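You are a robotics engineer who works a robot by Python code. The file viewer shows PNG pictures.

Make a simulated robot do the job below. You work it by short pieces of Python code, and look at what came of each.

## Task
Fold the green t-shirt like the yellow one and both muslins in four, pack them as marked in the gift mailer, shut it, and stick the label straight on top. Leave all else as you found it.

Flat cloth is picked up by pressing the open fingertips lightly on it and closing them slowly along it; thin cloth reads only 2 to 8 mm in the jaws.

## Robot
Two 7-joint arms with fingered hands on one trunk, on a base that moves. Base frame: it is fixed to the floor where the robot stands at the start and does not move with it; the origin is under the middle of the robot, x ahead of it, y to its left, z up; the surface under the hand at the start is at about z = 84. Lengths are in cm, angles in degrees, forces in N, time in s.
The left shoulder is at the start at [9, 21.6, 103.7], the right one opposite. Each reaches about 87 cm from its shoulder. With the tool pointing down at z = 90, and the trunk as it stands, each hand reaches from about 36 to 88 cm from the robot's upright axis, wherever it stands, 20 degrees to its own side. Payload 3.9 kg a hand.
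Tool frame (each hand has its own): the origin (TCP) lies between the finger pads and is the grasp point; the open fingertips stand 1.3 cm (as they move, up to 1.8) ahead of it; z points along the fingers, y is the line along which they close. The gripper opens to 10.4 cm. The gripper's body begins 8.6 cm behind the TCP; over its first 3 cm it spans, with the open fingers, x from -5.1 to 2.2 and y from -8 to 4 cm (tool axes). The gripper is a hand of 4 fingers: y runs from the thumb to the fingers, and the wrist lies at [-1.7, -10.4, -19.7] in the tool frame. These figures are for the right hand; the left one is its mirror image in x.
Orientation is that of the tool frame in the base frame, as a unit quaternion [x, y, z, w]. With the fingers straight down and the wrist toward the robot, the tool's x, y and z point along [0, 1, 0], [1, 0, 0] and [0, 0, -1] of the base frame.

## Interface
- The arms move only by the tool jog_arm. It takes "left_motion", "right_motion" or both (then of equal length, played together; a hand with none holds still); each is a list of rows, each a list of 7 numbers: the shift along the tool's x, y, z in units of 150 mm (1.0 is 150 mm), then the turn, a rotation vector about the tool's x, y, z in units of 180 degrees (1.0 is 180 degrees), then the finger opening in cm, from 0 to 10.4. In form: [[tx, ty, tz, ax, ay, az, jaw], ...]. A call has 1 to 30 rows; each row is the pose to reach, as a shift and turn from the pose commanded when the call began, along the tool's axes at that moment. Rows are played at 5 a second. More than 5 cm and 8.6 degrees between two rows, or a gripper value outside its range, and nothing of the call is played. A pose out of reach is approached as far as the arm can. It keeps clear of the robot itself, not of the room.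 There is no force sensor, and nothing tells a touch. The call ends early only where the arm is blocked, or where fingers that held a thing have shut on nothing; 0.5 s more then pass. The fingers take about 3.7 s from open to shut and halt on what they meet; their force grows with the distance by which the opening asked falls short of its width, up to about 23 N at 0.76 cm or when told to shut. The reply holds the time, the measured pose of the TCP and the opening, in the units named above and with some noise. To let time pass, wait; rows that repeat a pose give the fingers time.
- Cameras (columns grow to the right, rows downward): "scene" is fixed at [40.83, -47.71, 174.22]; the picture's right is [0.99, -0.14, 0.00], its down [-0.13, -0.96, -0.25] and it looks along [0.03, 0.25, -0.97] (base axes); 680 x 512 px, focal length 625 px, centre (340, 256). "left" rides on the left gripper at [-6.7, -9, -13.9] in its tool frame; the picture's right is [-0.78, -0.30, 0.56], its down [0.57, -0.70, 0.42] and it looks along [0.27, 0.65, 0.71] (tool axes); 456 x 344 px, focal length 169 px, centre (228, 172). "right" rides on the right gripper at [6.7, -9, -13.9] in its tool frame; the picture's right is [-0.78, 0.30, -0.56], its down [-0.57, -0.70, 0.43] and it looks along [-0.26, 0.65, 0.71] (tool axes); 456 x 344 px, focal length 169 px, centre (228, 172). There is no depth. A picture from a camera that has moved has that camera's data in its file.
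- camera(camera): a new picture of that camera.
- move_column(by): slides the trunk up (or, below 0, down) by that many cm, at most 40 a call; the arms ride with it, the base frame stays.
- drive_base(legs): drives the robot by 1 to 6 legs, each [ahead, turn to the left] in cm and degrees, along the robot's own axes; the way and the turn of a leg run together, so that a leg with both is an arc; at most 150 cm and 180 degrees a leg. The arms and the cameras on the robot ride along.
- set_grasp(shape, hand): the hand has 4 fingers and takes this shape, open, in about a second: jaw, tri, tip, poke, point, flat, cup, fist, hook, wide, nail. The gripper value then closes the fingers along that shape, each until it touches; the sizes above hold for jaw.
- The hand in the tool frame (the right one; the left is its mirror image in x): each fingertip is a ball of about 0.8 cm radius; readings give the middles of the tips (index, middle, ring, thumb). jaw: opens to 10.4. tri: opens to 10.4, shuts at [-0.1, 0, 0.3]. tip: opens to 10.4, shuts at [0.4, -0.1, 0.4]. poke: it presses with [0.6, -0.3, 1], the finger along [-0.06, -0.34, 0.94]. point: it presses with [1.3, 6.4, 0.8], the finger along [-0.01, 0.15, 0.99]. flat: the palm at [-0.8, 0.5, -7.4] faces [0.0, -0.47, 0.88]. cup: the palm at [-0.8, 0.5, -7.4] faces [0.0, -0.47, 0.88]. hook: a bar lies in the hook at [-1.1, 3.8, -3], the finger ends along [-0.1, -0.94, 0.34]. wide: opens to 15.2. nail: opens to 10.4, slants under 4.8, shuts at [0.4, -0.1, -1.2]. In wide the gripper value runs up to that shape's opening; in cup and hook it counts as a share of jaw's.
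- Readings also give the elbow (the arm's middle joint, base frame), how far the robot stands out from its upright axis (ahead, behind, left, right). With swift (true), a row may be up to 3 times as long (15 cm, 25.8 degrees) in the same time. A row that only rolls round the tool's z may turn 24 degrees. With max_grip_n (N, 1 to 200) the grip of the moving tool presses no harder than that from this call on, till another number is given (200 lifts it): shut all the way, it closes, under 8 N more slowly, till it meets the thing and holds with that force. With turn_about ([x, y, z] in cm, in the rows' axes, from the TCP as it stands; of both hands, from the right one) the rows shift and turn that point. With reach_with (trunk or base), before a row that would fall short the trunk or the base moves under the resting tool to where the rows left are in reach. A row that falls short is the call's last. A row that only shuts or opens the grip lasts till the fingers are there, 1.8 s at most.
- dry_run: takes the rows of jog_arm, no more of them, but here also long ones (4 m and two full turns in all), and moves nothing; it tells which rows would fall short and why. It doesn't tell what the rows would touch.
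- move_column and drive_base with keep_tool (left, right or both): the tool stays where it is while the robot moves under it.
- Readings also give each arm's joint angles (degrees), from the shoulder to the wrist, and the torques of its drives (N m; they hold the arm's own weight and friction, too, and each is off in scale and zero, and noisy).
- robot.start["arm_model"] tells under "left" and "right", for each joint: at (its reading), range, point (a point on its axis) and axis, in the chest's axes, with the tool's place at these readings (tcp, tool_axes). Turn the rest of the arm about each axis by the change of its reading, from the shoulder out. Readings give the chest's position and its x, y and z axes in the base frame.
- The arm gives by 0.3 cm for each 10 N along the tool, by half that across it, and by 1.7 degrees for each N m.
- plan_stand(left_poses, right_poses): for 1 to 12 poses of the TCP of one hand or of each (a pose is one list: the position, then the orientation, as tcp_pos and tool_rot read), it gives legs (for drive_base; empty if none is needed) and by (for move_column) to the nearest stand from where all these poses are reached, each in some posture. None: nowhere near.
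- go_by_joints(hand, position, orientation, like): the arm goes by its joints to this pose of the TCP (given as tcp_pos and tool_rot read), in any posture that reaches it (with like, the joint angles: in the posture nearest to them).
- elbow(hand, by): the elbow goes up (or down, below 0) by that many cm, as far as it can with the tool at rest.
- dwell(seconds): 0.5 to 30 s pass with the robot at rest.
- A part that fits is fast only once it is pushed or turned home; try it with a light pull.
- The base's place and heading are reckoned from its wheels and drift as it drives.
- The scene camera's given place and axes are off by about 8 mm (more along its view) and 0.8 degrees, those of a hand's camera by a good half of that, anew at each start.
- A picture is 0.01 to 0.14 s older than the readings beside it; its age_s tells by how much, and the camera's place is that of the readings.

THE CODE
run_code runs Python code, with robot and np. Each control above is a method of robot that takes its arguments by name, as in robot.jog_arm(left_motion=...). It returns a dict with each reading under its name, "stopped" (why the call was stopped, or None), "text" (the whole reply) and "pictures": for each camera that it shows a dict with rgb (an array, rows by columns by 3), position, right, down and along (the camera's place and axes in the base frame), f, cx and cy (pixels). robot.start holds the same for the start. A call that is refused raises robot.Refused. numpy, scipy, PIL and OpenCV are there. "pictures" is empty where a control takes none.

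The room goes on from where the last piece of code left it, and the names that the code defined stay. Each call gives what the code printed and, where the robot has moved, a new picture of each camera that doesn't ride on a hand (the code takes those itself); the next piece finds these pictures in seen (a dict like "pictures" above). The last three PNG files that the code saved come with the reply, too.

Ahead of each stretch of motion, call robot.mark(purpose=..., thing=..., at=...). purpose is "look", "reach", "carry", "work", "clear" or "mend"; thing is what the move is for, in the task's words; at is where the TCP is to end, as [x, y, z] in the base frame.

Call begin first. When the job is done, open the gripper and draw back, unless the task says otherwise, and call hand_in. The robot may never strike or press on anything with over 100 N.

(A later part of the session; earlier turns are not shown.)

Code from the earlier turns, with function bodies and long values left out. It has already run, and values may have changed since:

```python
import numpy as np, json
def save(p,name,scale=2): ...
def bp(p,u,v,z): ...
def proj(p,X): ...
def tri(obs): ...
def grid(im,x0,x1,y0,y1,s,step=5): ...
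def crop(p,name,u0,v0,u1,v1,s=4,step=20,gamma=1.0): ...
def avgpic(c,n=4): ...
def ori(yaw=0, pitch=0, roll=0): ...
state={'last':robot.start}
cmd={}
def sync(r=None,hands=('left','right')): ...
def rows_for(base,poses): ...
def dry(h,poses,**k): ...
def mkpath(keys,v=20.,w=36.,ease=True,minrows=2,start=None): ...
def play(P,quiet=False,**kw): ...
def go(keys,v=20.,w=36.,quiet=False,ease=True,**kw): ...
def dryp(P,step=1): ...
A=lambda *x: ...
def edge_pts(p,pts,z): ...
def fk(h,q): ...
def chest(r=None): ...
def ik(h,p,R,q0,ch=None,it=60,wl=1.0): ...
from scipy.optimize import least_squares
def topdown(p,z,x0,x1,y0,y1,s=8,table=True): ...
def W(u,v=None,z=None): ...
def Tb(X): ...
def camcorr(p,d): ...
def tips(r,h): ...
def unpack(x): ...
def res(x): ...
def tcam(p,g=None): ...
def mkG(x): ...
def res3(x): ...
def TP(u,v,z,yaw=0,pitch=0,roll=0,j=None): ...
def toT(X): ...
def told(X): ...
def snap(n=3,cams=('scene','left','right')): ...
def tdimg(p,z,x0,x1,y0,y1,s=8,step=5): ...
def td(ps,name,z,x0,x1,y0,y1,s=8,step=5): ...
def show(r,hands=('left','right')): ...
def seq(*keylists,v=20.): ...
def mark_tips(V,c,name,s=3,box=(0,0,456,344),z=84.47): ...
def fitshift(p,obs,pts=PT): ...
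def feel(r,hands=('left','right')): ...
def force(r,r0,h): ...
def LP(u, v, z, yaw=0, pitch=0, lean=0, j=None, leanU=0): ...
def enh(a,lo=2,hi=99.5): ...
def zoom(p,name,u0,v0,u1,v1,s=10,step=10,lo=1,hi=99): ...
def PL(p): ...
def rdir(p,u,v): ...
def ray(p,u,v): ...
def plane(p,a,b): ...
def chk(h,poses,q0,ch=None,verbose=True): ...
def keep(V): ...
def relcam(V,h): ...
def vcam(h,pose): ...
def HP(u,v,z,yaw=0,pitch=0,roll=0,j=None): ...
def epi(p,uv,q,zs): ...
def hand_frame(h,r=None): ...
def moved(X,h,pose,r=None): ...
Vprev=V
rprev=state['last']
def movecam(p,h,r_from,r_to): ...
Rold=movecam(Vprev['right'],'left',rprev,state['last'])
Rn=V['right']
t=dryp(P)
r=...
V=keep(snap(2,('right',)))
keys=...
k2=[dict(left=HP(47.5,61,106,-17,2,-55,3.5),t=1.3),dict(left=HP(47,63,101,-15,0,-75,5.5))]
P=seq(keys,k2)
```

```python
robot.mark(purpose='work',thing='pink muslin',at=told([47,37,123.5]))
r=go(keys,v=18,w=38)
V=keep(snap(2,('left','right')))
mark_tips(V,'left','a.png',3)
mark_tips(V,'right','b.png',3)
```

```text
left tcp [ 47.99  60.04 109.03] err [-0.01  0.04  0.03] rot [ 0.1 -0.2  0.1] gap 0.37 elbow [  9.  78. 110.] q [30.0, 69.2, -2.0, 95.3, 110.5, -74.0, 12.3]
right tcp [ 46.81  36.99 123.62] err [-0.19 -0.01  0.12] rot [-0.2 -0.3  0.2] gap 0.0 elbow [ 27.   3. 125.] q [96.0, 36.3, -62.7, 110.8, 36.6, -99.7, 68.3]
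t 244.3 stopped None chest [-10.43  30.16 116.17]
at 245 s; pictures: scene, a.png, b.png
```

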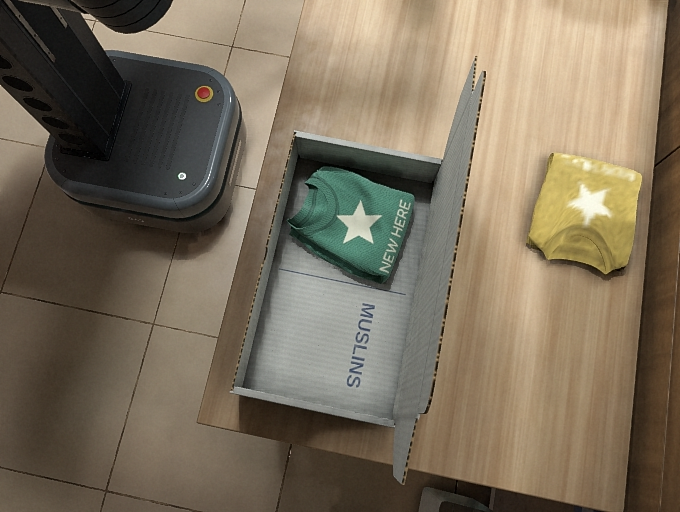

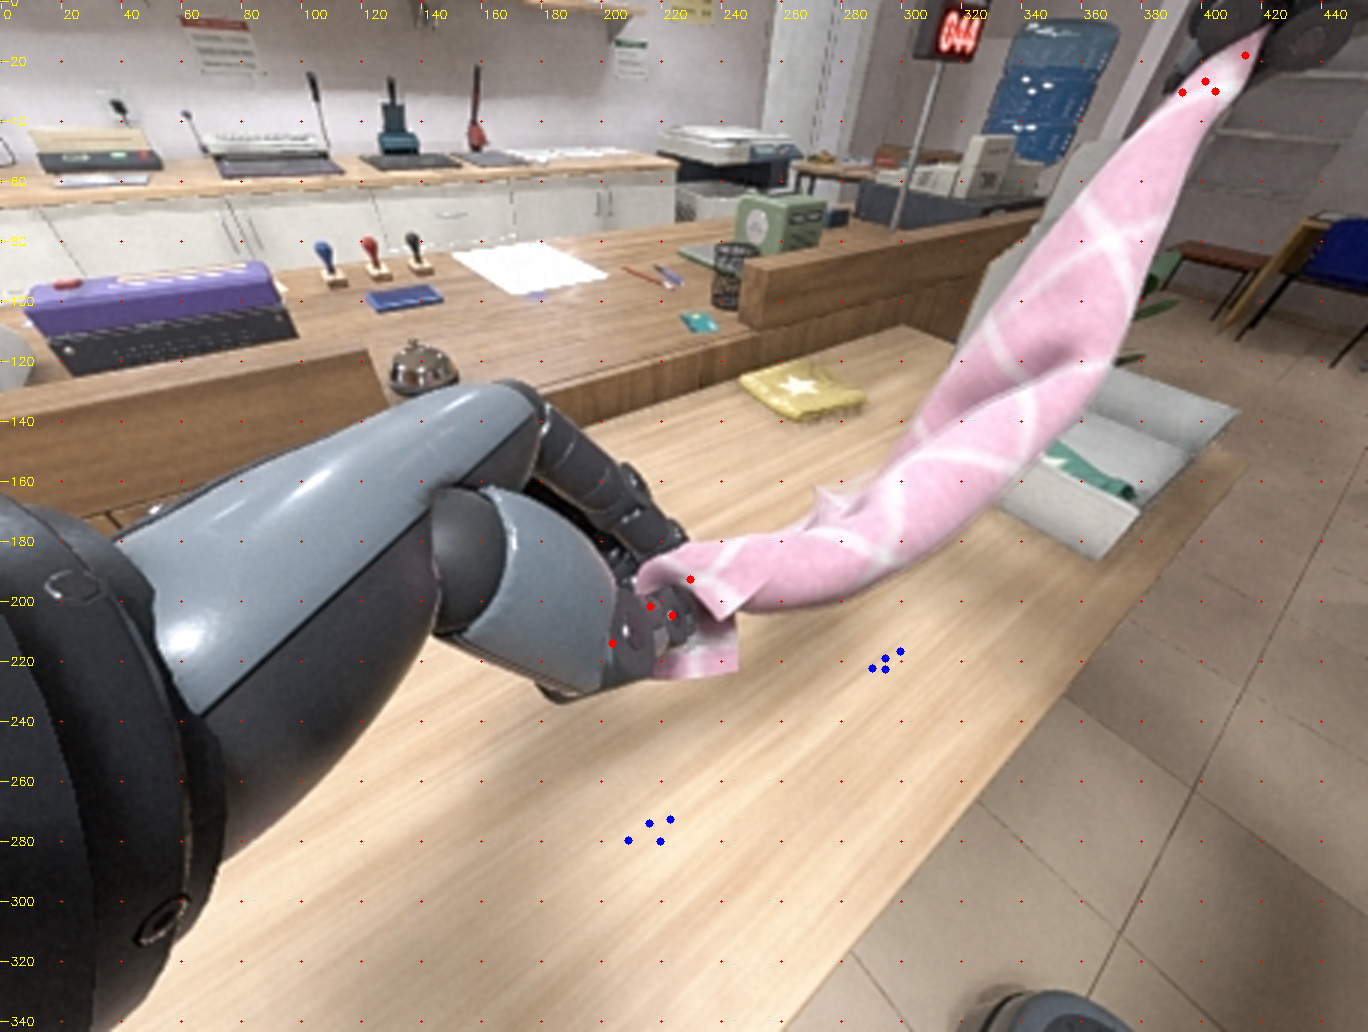

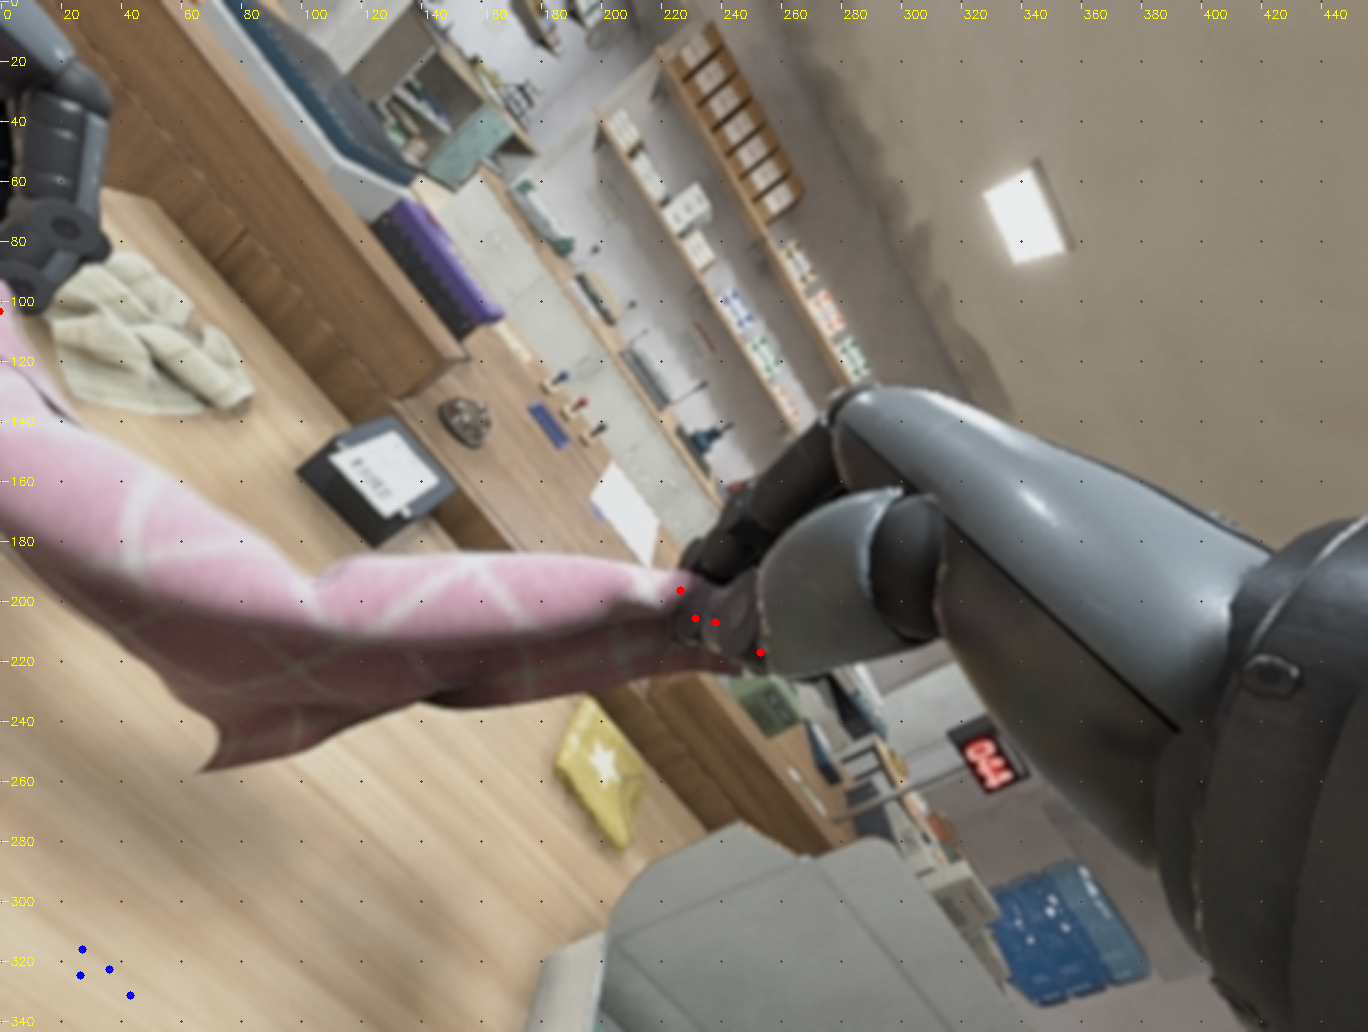

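```python
robot.mark(purpose='reach',thing='pink muslin',at=told([47,61,101]))
k2=[dict(left=HP(47.5,60.5,107,-17,2,-52,3.2),t=1.3),dict(left=HP(47,62,101,-15,0,-75,5.5),t=0.9)]
r=go(k2)
V=keep(snap(4,('left','right')))
mark_tips(V,'left','a.png',3)
mark_tips(V,'right','b.png',3)
```

```text
left tcp [ 47.    62.07 101.  ] err [-0.    0.07  0.  ] rot [-0.1 -0.  -0. ] gap 5.34 elbow [  8.  76. 102.] q [20.3, 55.4, 4.1, 78.8, 125.9, -77.5, 10.7]
t 248.7 stopped None chest [-10.45  30.17 116.18]
at 251 s; pictures: scene, a.png, b.png
```

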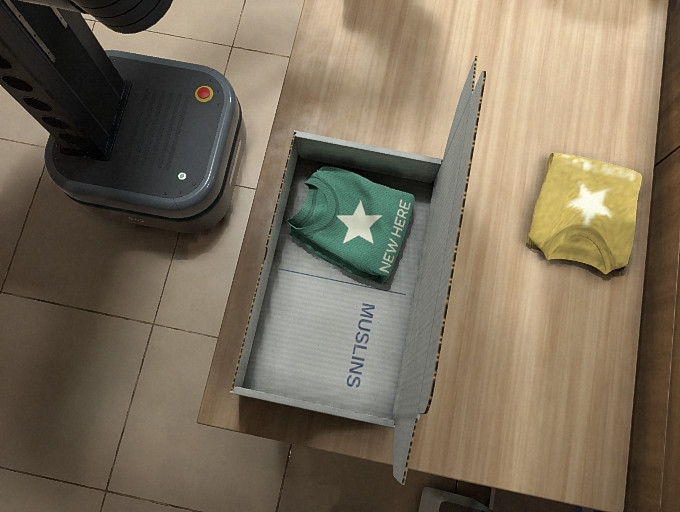

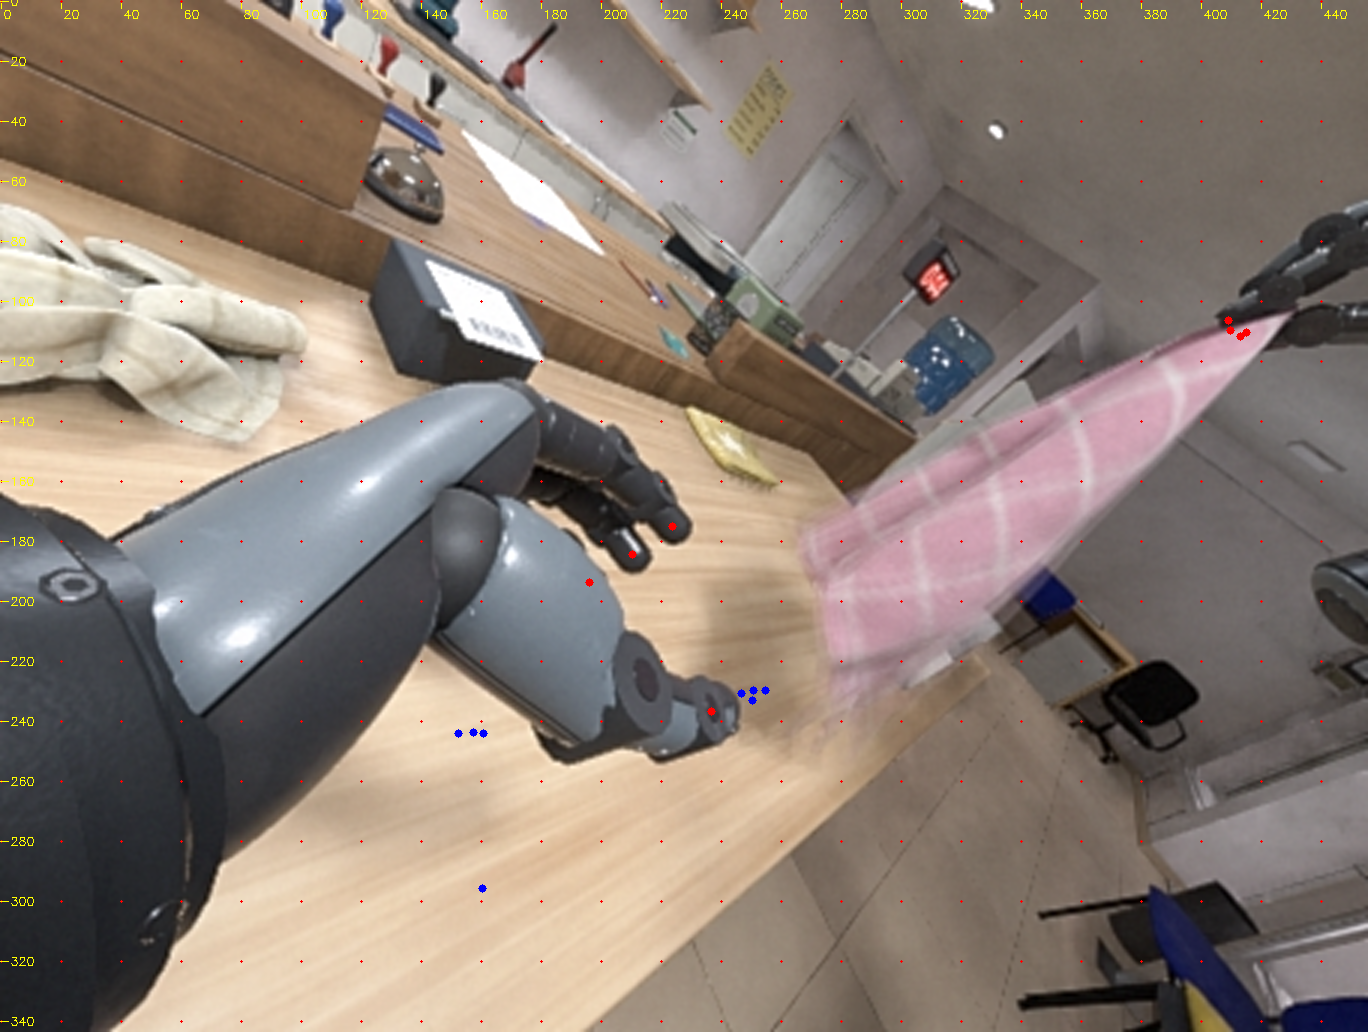

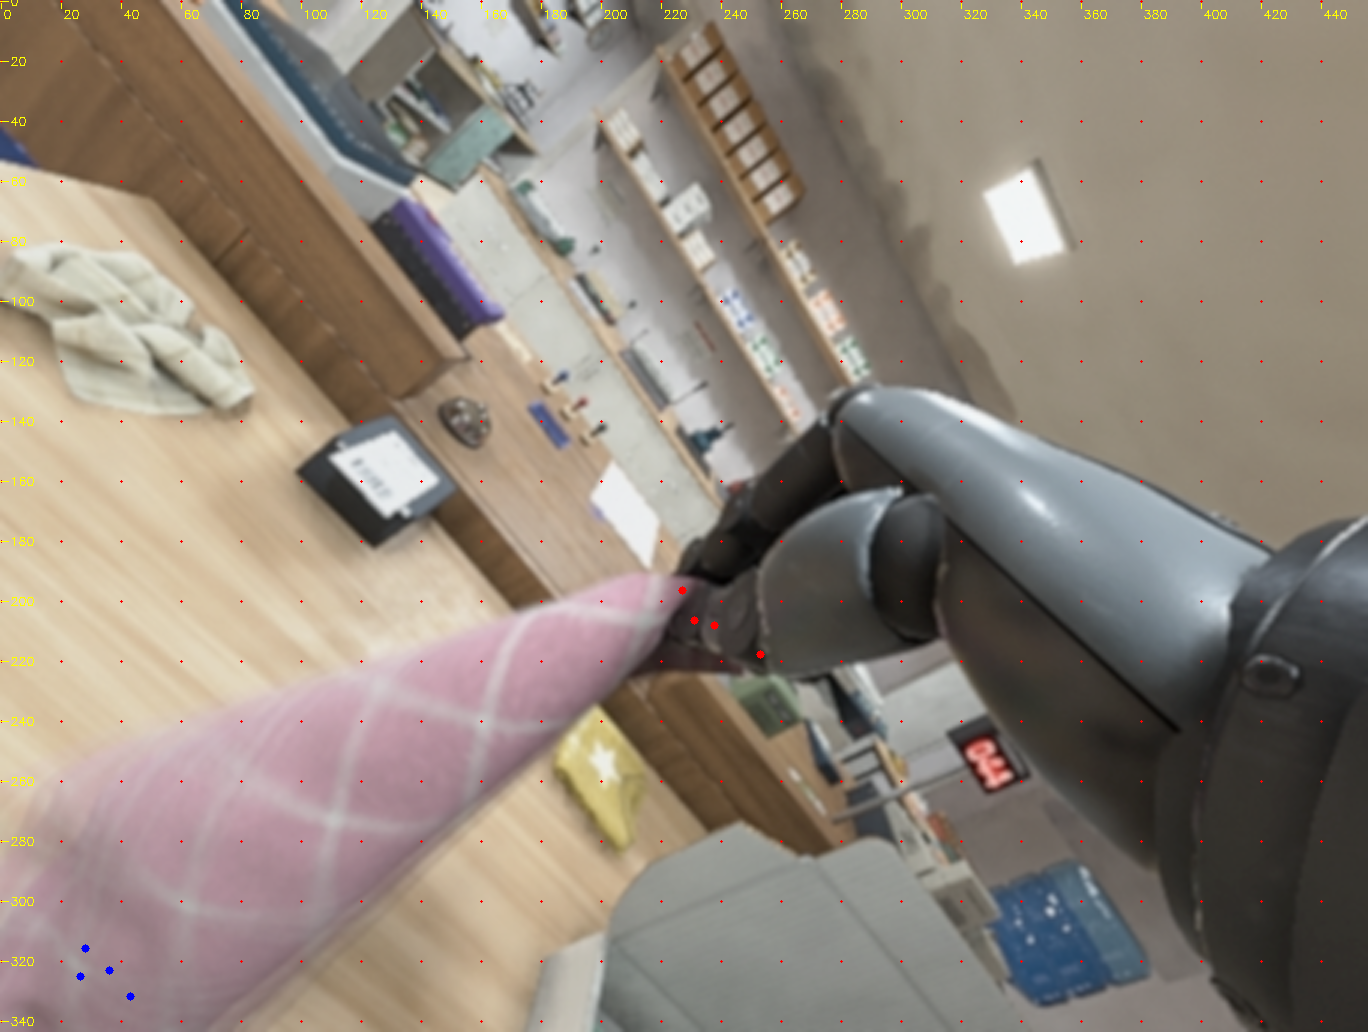

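```python
import time
a1=robot.camera(camera='left'); time.sleep(0.5); a2=robot.camera(camera='left')
print(a1['time_s'] if 'time_s' in a1 else a1.keys(), np.abs(a1['pictures']['left']['rgb'].astype(int)-a2['pictures']['left']['rgb'])[160:260,250:340].mean())
V=keep(snap(4,('left','right')))
crop(V['left'],'a.png',240,90,440,270,6,step=10)
crop(V['right'],'b.png',0,170,250,344,5,step=10)
```

```text
dict_keys(['stopped', 'text', 'taken', 'pictures']) 8.140407407407407
at 255 s; pictures: a.png, b.png
```

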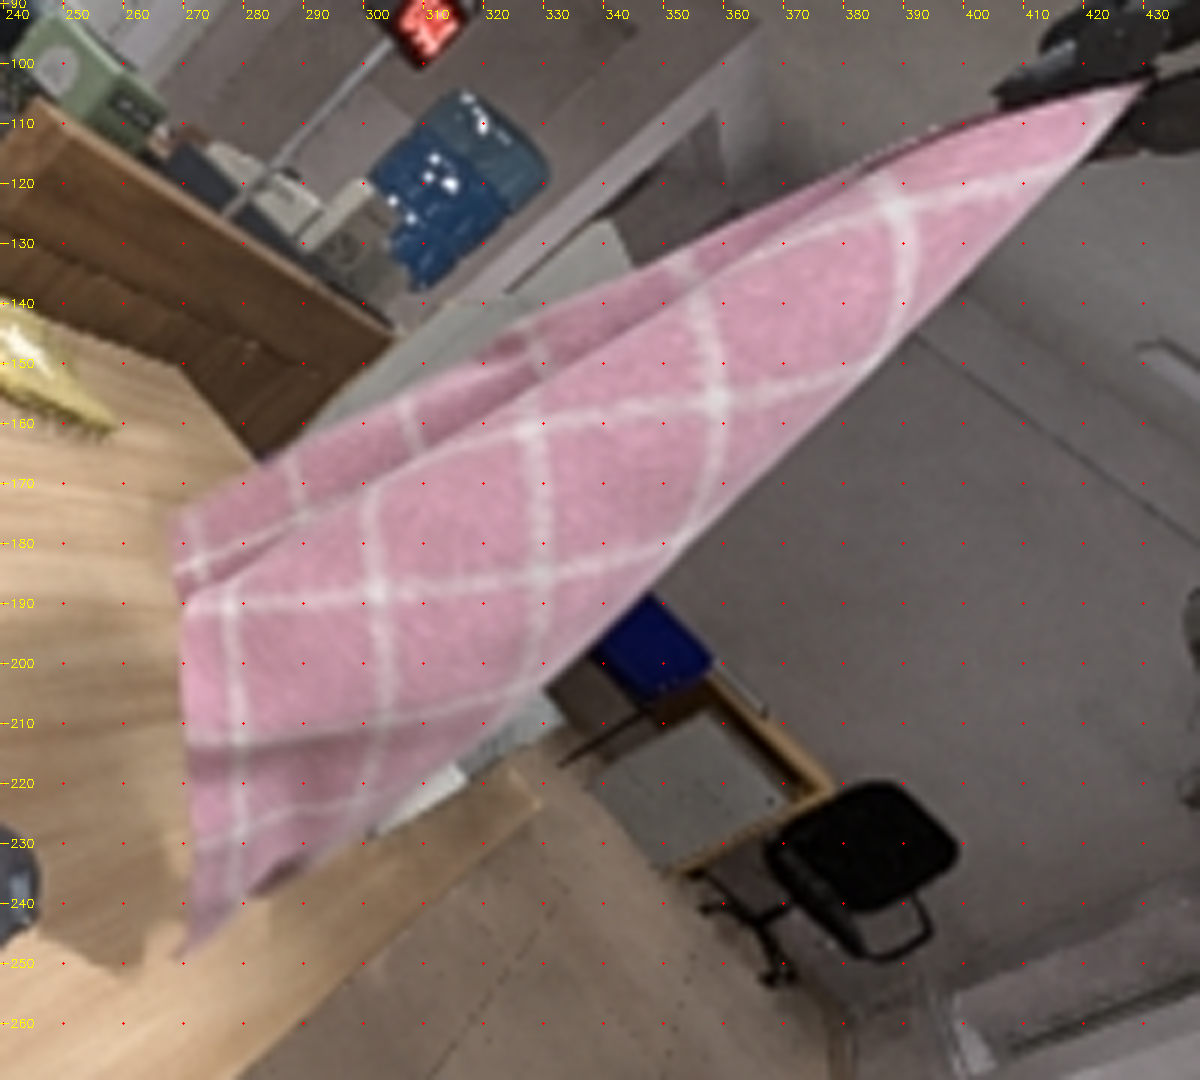

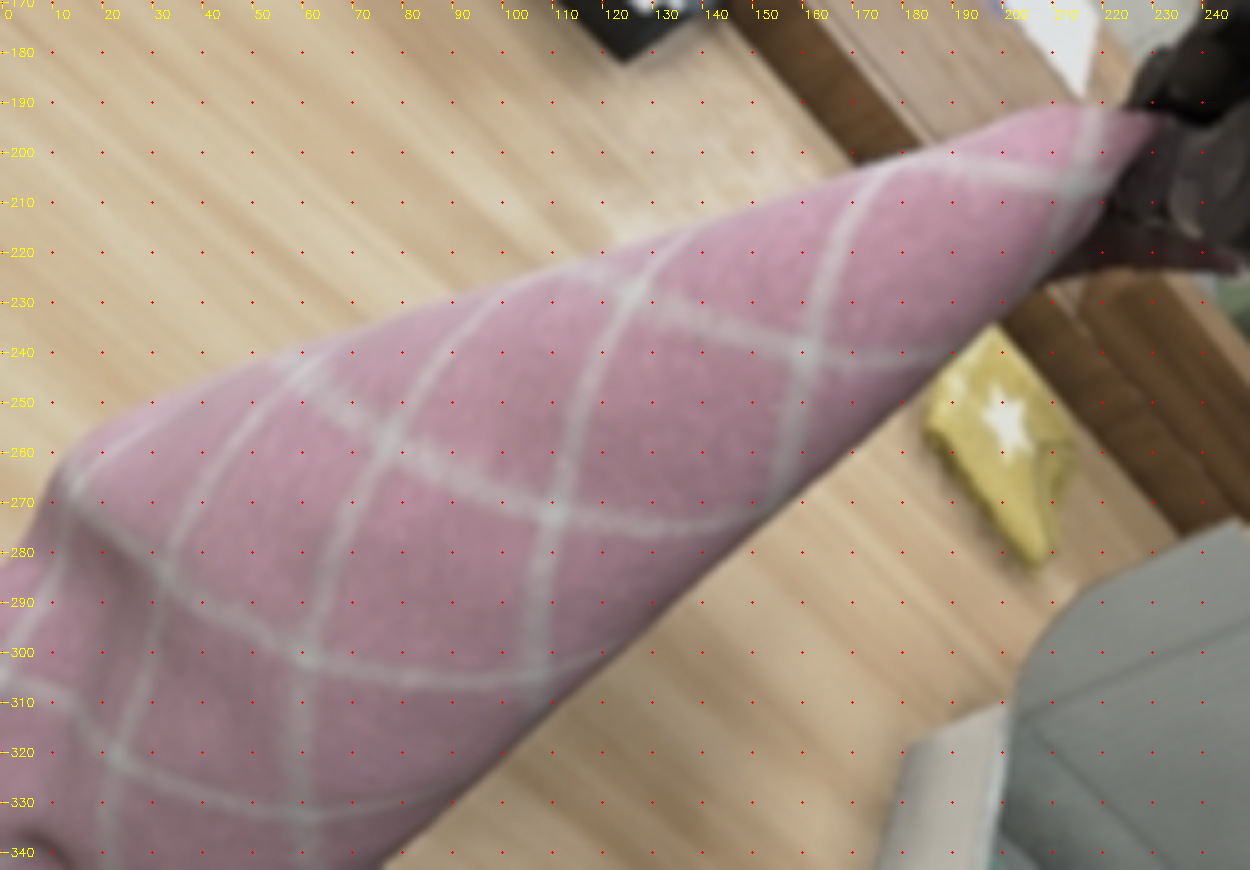

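```python
r=state['last']; L_,R_=V['left'],V['right']; tR=hand_frame('right')[0]
for nm,a_,b_ in [('x34',(359,156),(125,228)),('x45',(330,185),(77,258)),('x46',(303,188),(60,245)),('x56',(304,210),(33,285)),('x57',(279,213),(13,268)),('x23',(388,125),(180,202))]:
    print(nm,tri([(L_,*a_),(R_,*b_)]))
o,d=ray(L_,267.5,176)
for s in range(34,48,2):
    X=o+d*s; print(s,X.round(1),np.linalg.norm(X-tR).round(1),proj(R_,X).round(0))
o,d=ray(L_,269,249)
for s in range(40,54,3):
    X=o+d*s; print('tip',s,X.round(1),np.linalg.norm(X-tR).round(1))
# cross stripes on the far strip: spacing gives the range
pts_=[(271,177.5),(288,168),(307,158),(328,147.5),(353,132)]
def f(s): 
    X=[ray(L_,*p_)[0]+ray(L_,*p_)[1]*si for p_,si in zip(pts_,s)]
    return np.r_[[np.linalg.norm(X[i]-X[i+1])-4.4 for i in range(4)],0.5*np.concatenate([X[i]-2*X[i+1]+X[i+2] for i in range(3)])]
s=least_squares(f,[42,41,40,39,38]).x; print(s,[ (ray(L_,*p_)[0]+ray(L_,*p_)[1]*si).round(1).tolist() for p_,si in zip(pts_,s)])
chk('right',[HP(47,37,125,55,28,-18),HP(47,37,126,90,28,-18),HP(47,37,126,105,28,-18)],r['right_joint angles'])
```

```text
x34 (array([ 45.41,  41.55, 113.29]), [array([0. , 1.9]), array([ 2.3, -2.5])])
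x45 (array([ 44.36,  41.85, 107.21]), [array([0.3, 1.6]), array([ 2.8, -2.5])])
x46 (array([ 46.31,  43.92, 103.85]), [array([0.3, 1.7]), array([ 2.9, -2.2])])
x56 (array([ 43.5 ,  42.17, 101.04]), [array([0.3, 1. ]), array([ 2.3, -1.7])])
x57 (array([45.21, 44.9 , 97.77]), [array([0.4, 1.6]), array([ 3.4, -2.2])])
x23 (array([ 46.83,  40.33, 119.1 ]), [array([-0.3,  1.1]), array([ 0.9, -1.3])])
34 [ 52.2  45.2 100.6] 25.0 [ 81. 219.]
36 [52.9 43.4 99.9] 25.2 [ 90. 226.]
38 [53.5 41.6 99.3] 25.6 [ 99. 233.]
40 [54.2 39.8 98.7] 26.1 [107. 239.]
42 [54.8 38.  98.1] 26.8 [115. 245.]
44 [55.5 36.2 97.4] 27.6 [122. 251.]
46 [56.1 34.5 96.8] 28.5 [128. 255.]
tip 40 [41.4 41.7 89.9] 34.5
tip 43 [41.4 39.2 88.3] 35.8
tip 46 [41.4 36.6 86.6] 37.3
tip 49 [41.4 34.1 85. ] 39.0
tip 52 [41.4 31.6 83.4] 40.9
[40.81 39.44 38.4  37.61 37.28] [[53.7, 38.7, 98.8], [52.7, 38.7, 103.1], [51.7, 38.7, 107.4], [50.5, 39.0, 111.4], [49.7, 39.5, 115.8]]
right [ 47.  37. 125.] e 0.00 [ 73.  38. -36. 116.  48. -73.  26.] elbow [ 26.  -2. 115.]
right [ 47.  37. 126.] e 0.01 [ 72.  37. -24. 101.  90. -68. -20.] elbow [ 26.  -2. 114.]
right [ 47.  37. 126.] e 0.00 [ 75.  32. -20.  88. 104. -76. -39.] elbow [ 27.   1. 115.]
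at 255 s; pictures: none, as the robot has not moved
```

```python
Vprev=V; rprev=state['last']; D0=A(54.2,38.7,98.4)
keys=[dict(right=HP(47,37,126,92,28,-18,0),left=HP(48,55,102.5,-10,0,-72,5.5))]
P=mkpath(keys,v=15,w=30); t=dryp(P); print(t)
if t.startswith('every'):
    robot.mark(purpose='reach',thing='pink muslin',at=told([48,55,102.5]))
    r=play(P)
    time.sleep(1.5)
    V=keep(snap(3,('left','right')))
    mark_tips(V,'left','a.png',3)
    print(moved(D0,'right',cmd['right'],rprev),proj(V['left'],moved(D0,'right',cmd['right'],rprev)))
```

```text
every row is in reach
left fingertips at the last pose, as now bent (base frame): [[66.5, 33.8, 103.3], [66.8, 34.4, 101.3], [67.3, 35.2, 99.3], [60.5, 37.6, 102.4]]
right fingertips at the last pose, as now bent (base frame): [[56.5, 20.6, 125.8], [58.0, 19.5, 126.1], [59.2, 18.3, 126.9], [56.7, 19.4, 125.8]]
left tcp [ 48.08  55.09 102.45] err [ 0.08  0.09 -0.05] rot [-0.1 -0.1  0.1] gap 5.36 elbow [  6.  76. 102.] q [16.8, 57.2, -0.1, 95.6, 120.2, -60.7, 20.5]
right tcp [ 46.85  37.05 126.11] err [-0.15  0.05  0.11] rot [-0.1 -0.3 -0. ] gap 0.0 elbow [ 25.  -5. 119.] q [79.2, 48.0, -35.2, 99.9, 103.7, -57.0, -24.0]
t 258.7 stopped None chest [-10.43  30.15 116.21]
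[ 46.92  44.55 100.81] [272.24 214.07]
at 261 s; pictures: scene, a.png
```

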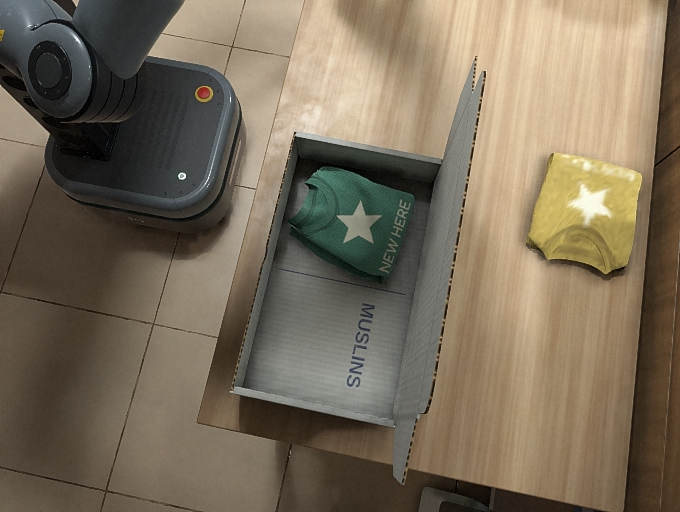

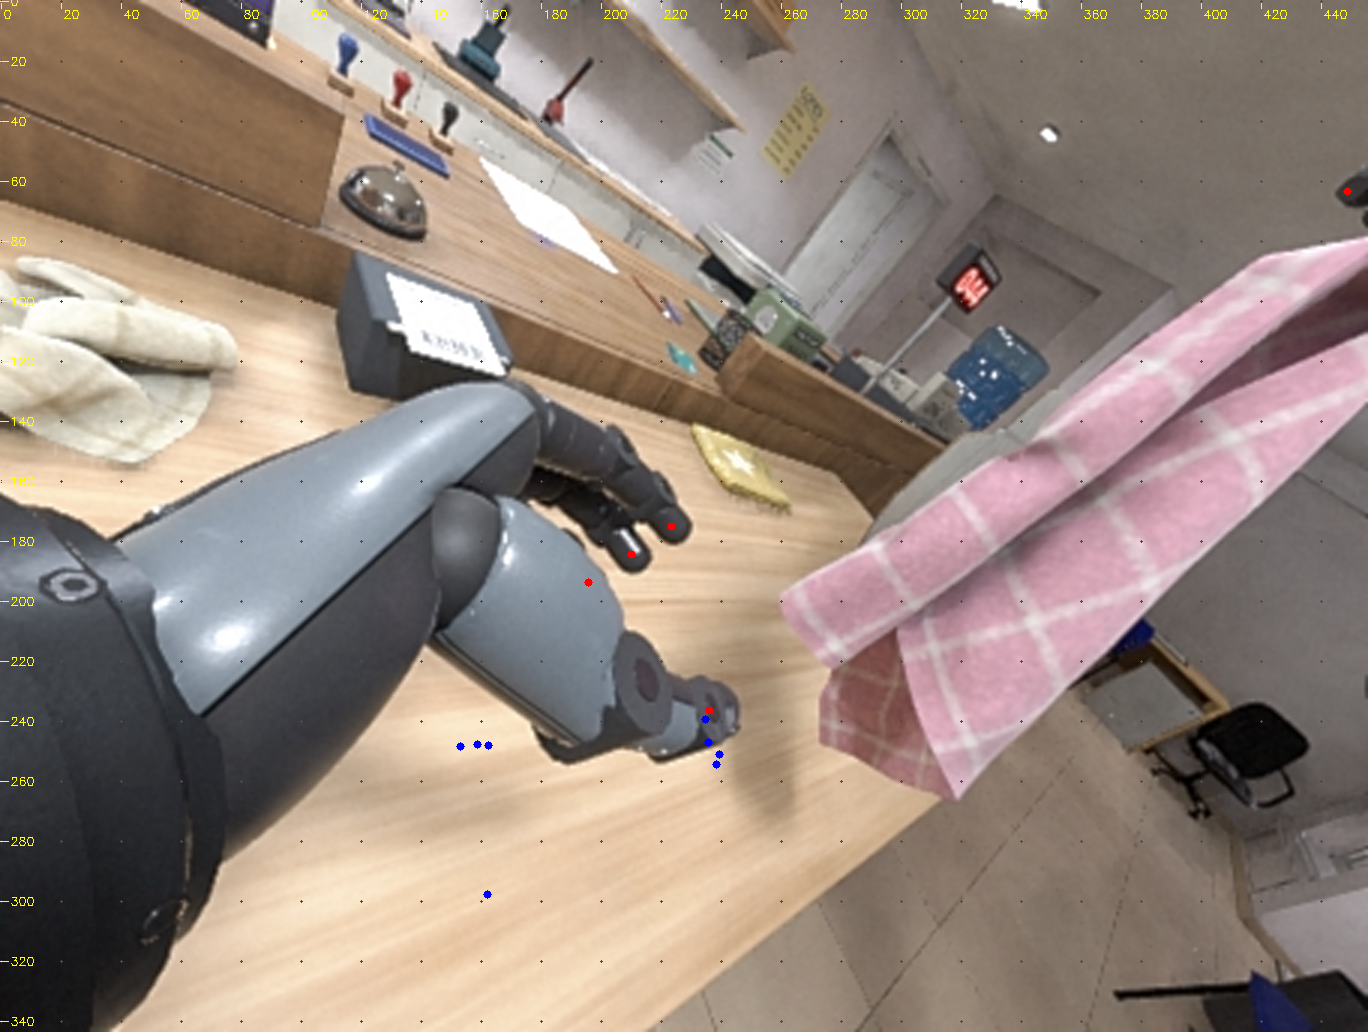

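```python
V=keep(snap(5,('left','right')))
crop(V['left'],'a.png',245,120,385,275,7,step=10)
crop(V['right'],'b.png',0,170,250,344,5,step=10)
Lold=movecam(Vprev['left'],'right',rprev,state['last']); Ln=V['left']
for a_ in [(267.5,176),(272,184),(270,189),(288,167),(290,175)]:
    o,d=ray(Lold,*a_); print(a_,[((o+d*s).round(1).tolist(),proj(Ln,o+d*s).round(0).tolist()) for s in (38,40,42,44,46)])
```

```text
(267.5, 176) [([43.9, 44.6, 101.8], [289.0, 229.0]), ([45.8, 44.9, 101.2], [277.0, 219.0]), ([47.7, 45.1, 100.6], [266.0, 211.0]), ([49.6, 45.3, 100.0], [256.0, 203.0]), ([51.5, 45.6, 99.3], [247.0, 195.0])]
(272, 184) [([44.0, 42.7, 101.4], [293.0, 228.0]), ([45.9, 42.9, 100.7], [282.0, 219.0]), ([47.7, 43.0, 100.1], [271.0, 211.0]), ([49.6, 43.1, 99.4], [262.0, 204.0]), ([51.5, 43.2, 98.8], [253.0, 197.0])]
(270, 189) [([43.6, 42.2, 100.4], [291.0, 233.0]), ([45.5, 42.3, 99.7], [280.0, 225.0]), ([47.4, 42.4, 99.0], [270.0, 217.0]), ([49.3, 42.5, 98.3], [261.0, 209.0]), ([51.1, 42.6, 97.6], [252.0, 203.0])]
(288, 167) [([45.2, 43.3, 106.1], [312.0, 202.0]), ([47.2, 43.4, 105.7], [299.0, 193.0]), ([49.1, 43.6, 105.3], [288.0, 184.0]), ([51.1, 43.8, 104.9], [278.0, 175.0]), ([53.0, 43.9, 104.5], [269.0, 168.0])]
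(290, 175) [([45.1, 41.8, 105.3], [311.0, 206.0]), ([47.1, 41.8, 104.8], [300.0, 197.0]), ([49.0, 41.9, 104.4], [289.0, 188.0]), ([51.0, 42.0, 104.0], [280.0, 181.0]), ([52.9, 42.1, 103.5], [271.0, 174.0])]
at 261 s; pictures: a.png, b.png
```

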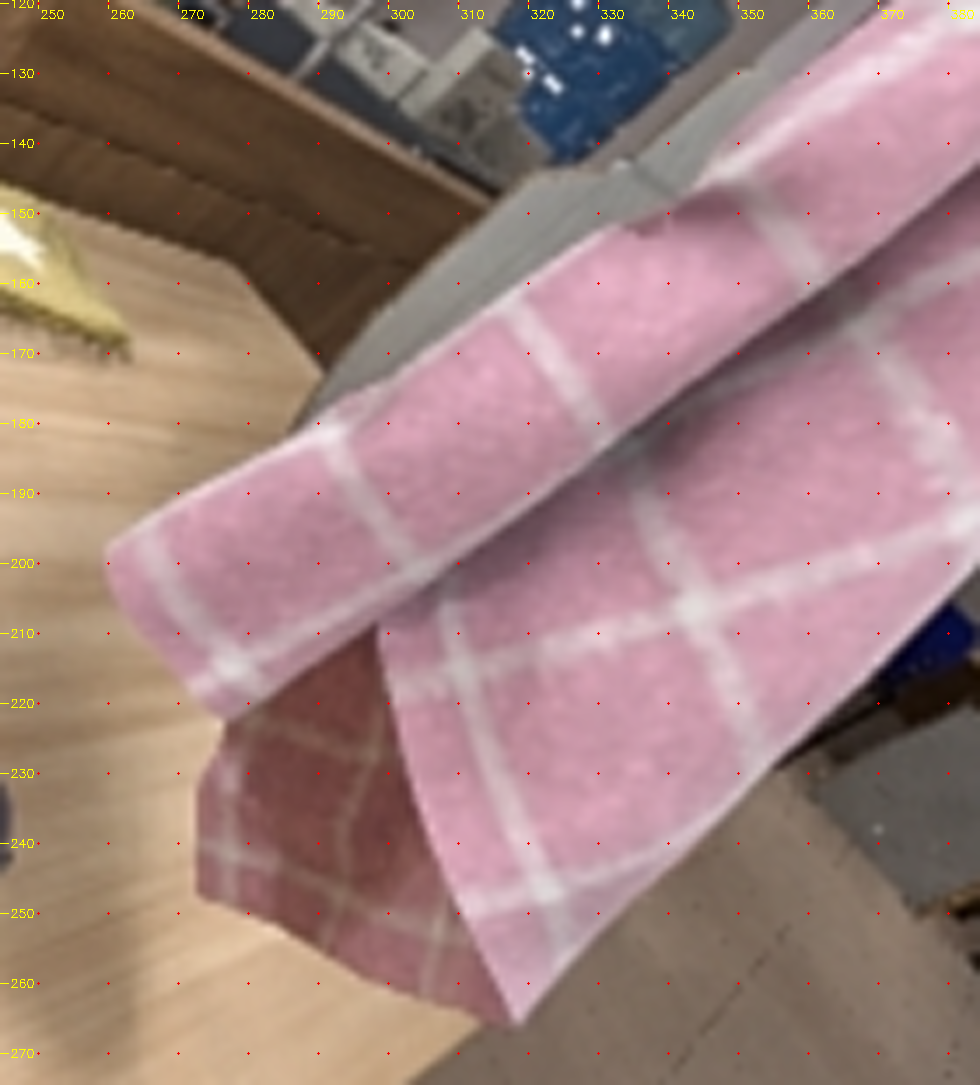

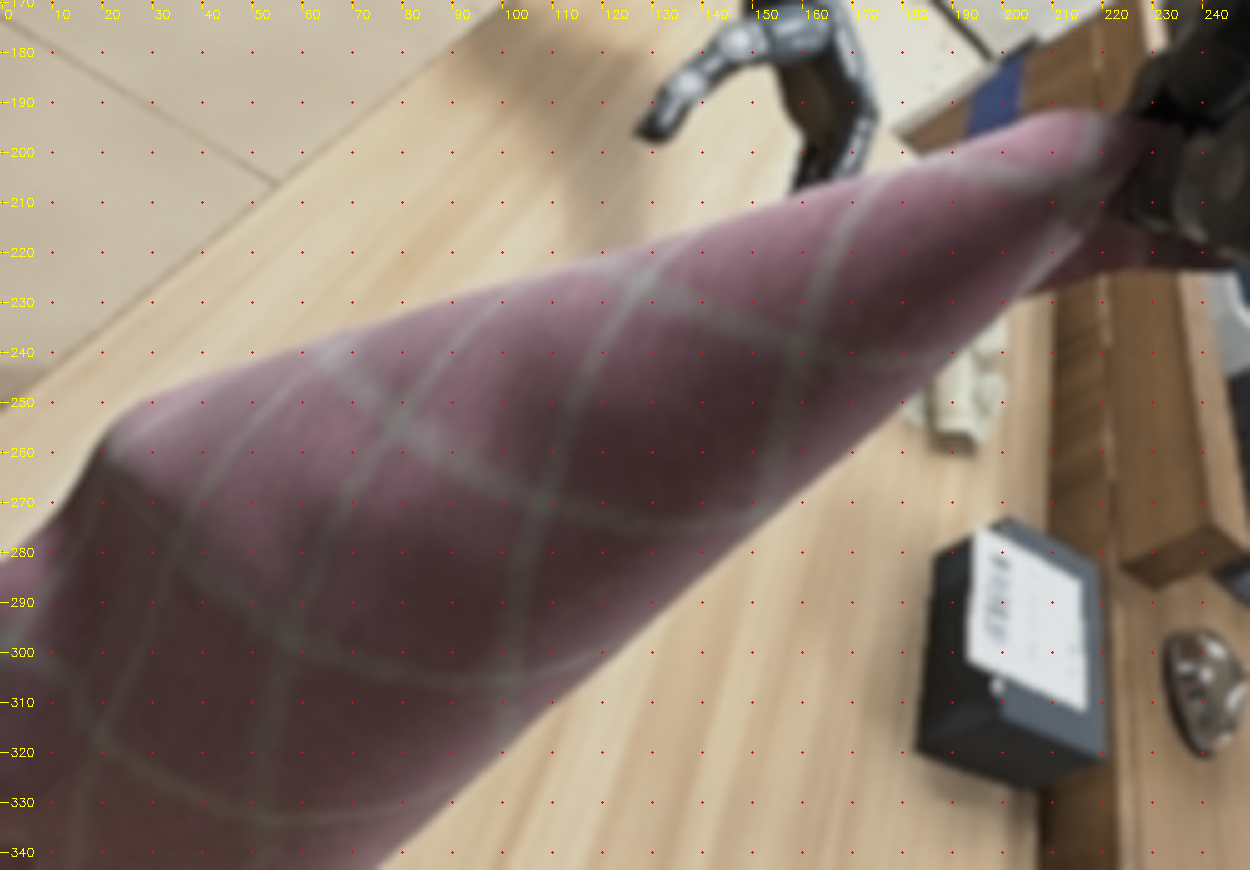

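```python
r=state['last']
chk('right',[HP(47,39,134,92,28,-18),HP(45,42,134,92,28,-18)],r['right_joint angles'])
chk('left',[HP(49,52,105,-5,0,-95),HP(49.5,48,105,0,0,-120),HP(49,46,109,0,0,-120),HP(49,46,109,0,0,-130)],r['left_joint angles'])
print(dryp(mkpath([dict(right=HP(45.5,41,134,92,28,-18,0),left=HP(49,51,104,0,0,-120,3))])))
# stripe crossings on the flap, with 4.4 cm spacing
for nm,a_,b_ in [('x7',(272,184),(277.5,215)),('x6',(290,175.5),(303.5,201)),('corner',(270,190),(277,222.7))]:
    print(nm,tri([(Lold,*a_),(Ln,*b_)]))
```

```text
right [ 47.  39. 134.] e 0.00 [ 91.  43. -35.  87. 106. -63. -23.] elbow [ 26.  -1. 124.]
right [ 45.  42. 134.] e 0.00 [ 93.  41. -37.  90. 103. -60. -18.] elbow [ 26.   0. 125.]
left [ 49.  52. 105.] e 0.00 [ 13.  45.   4.  98. 125. -53.  26.] elbow [ 5. 73. 97.]
left [ 49.  48. 105.] e 0.00 [  9.  24.   7.  99. 129. -46.  24.] elbow [ 4. 64. 91.]
left [ 49.  46. 109.] e 0.01 [  9.  28.   3. 106. 128. -38.  29.] elbow [ 4. 66. 92.]
left [ 49.  46. 109.] e 0.00 [  8.  18.   6. 104. 130. -40.  27.] elbow [ 4. 62. 90.]
every row is in reach
left fingertips at the last pose, as now bent (base frame): [[66.8, 31.0, 105.1], [66.4, 30.0, 103.2], [66.2, 29.2, 101.2], [60.0, 33.0, 104.1]]
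right fingertips at the last pose, as now bent (base frame): [[56.3, 24.7, 133.7], [57.9, 23.8, 134.1], [59.1, 22.6, 134.9], [56.7, 23.7, 133.8]]
x7 (array([ 46.73,  42.88, 100.51]), [array([ 0.3, -0.1]), array([-0.3,  0.4])])
x6 (array([ 46.32,  41.75, 104.9 ]), [array([-0.2,  0.1]), array([ 0.2, -0.2])])
corner (array([46.04, 42.13, 99.36]), [array([ 0., -0.]), array([-0.,  0.])])
at 261 s; pictures: scene
```

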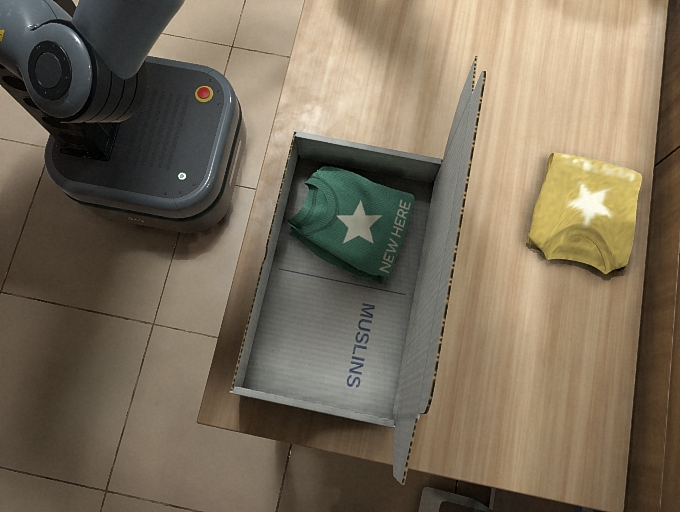

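```python
V2=V; r2=state['last']
robot.mark(purpose='reach',thing='pink muslin',at=told([50,51.5,103.7]))
r=go([dict(right=HP(47,39,134,92,28,-18,0),left=HP(50,51.5,103.7,0,0,-122,3.2))],v=10,w=32)
time.sleep(1.0)
V=keep(snap(4,('left','right')))
mark_tips(V,'left','a.png',5,(180,80,420,290))
Dc=moved(A(46.04,42.13,99.36),'right',cmd['right'],r2); print(Dc,proj(V['left'],Dc),V['left']['position'])
```

```text
left tcp [ 50.02  51.49 103.67] err [ 0.02 -0.01 -0.03] rot [-0.1 -0.1  0.1] gap 3.38 elbow [ 4. 66. 92.] q [9.8, 28.2, 6.9, 91.4, 138.8, -49.4, 17.5]
right tcp [ 46.78  39.   134.07] err [-0.22 -0.    0.07] rot [-0.  -0.1 -0.2] gap 0.0 elbow [ 26.  -1. 124.] q [91.1, 42.8, -34.5, 87.8, 105.5, -63.3, -22.8]
t 263.7 stopped None chest [-10.45  30.16 116.19]
[ 46.04  44.01 107.24] [264.47 252.61] [ 40.88  66.71 102.38]
at 264 s; pictures: scene, a.png
```

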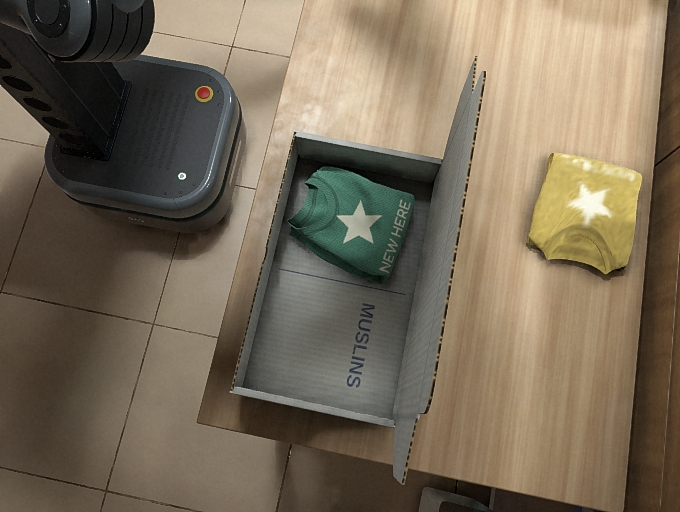

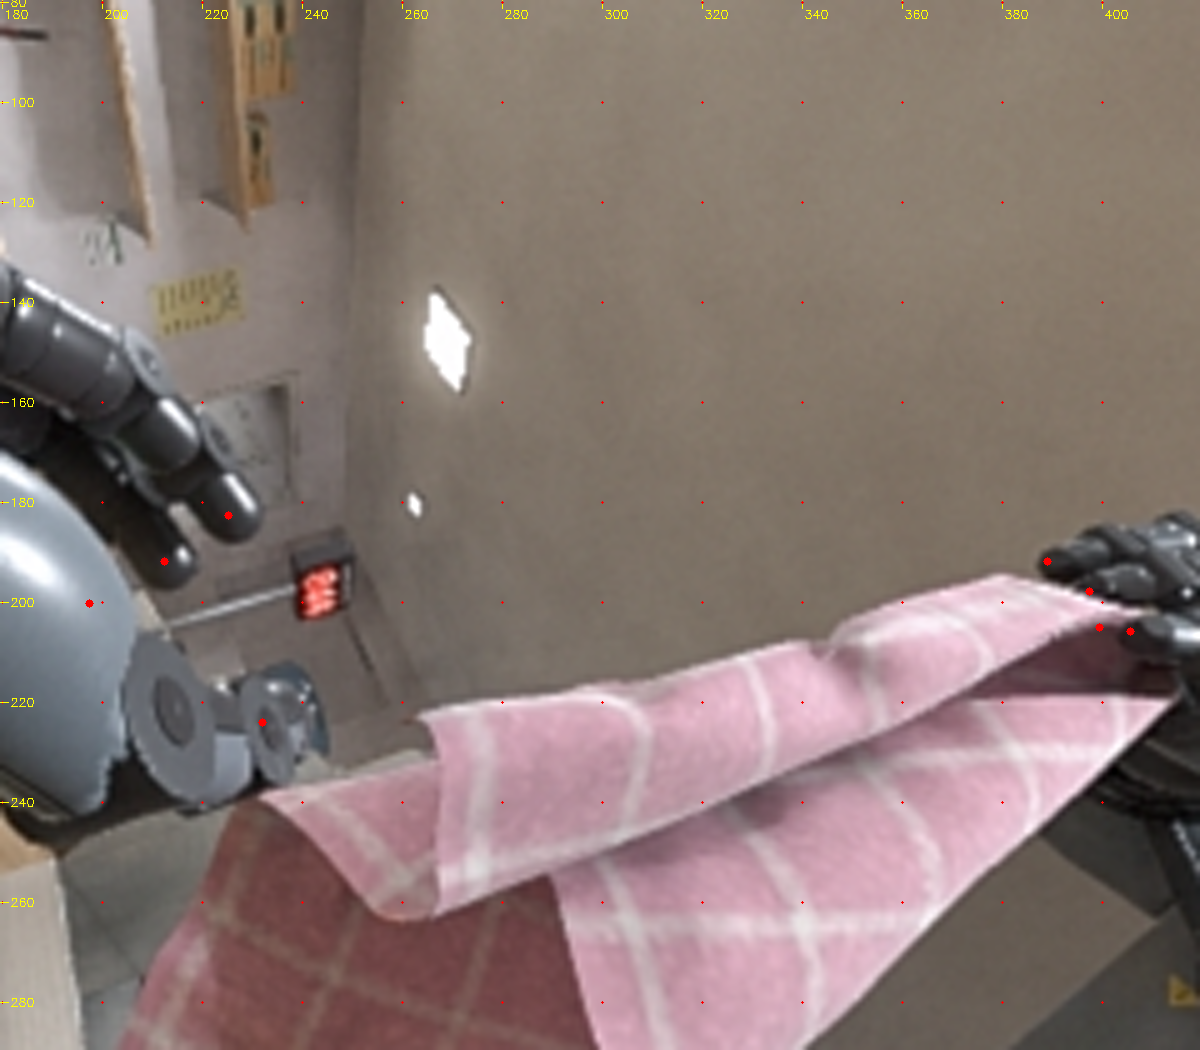

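```python
V3=keep(snap(5,('left','right')))
crop(V3['left'],'a.png',200,195,330,310,8,step=10)
L3=V3['left']; L2=movecam(Ln,'right',r2,state['last']); L1=movecam(Lold,'right',r2,state['last'])
print(L1['position'],L2['position'],L3['position'])
```

```text
[  7.99  42.01 121.78] [ 40.71  69.3  121.16] [ 40.88  66.71 102.38]
at 264 s; pictures: a.png
```

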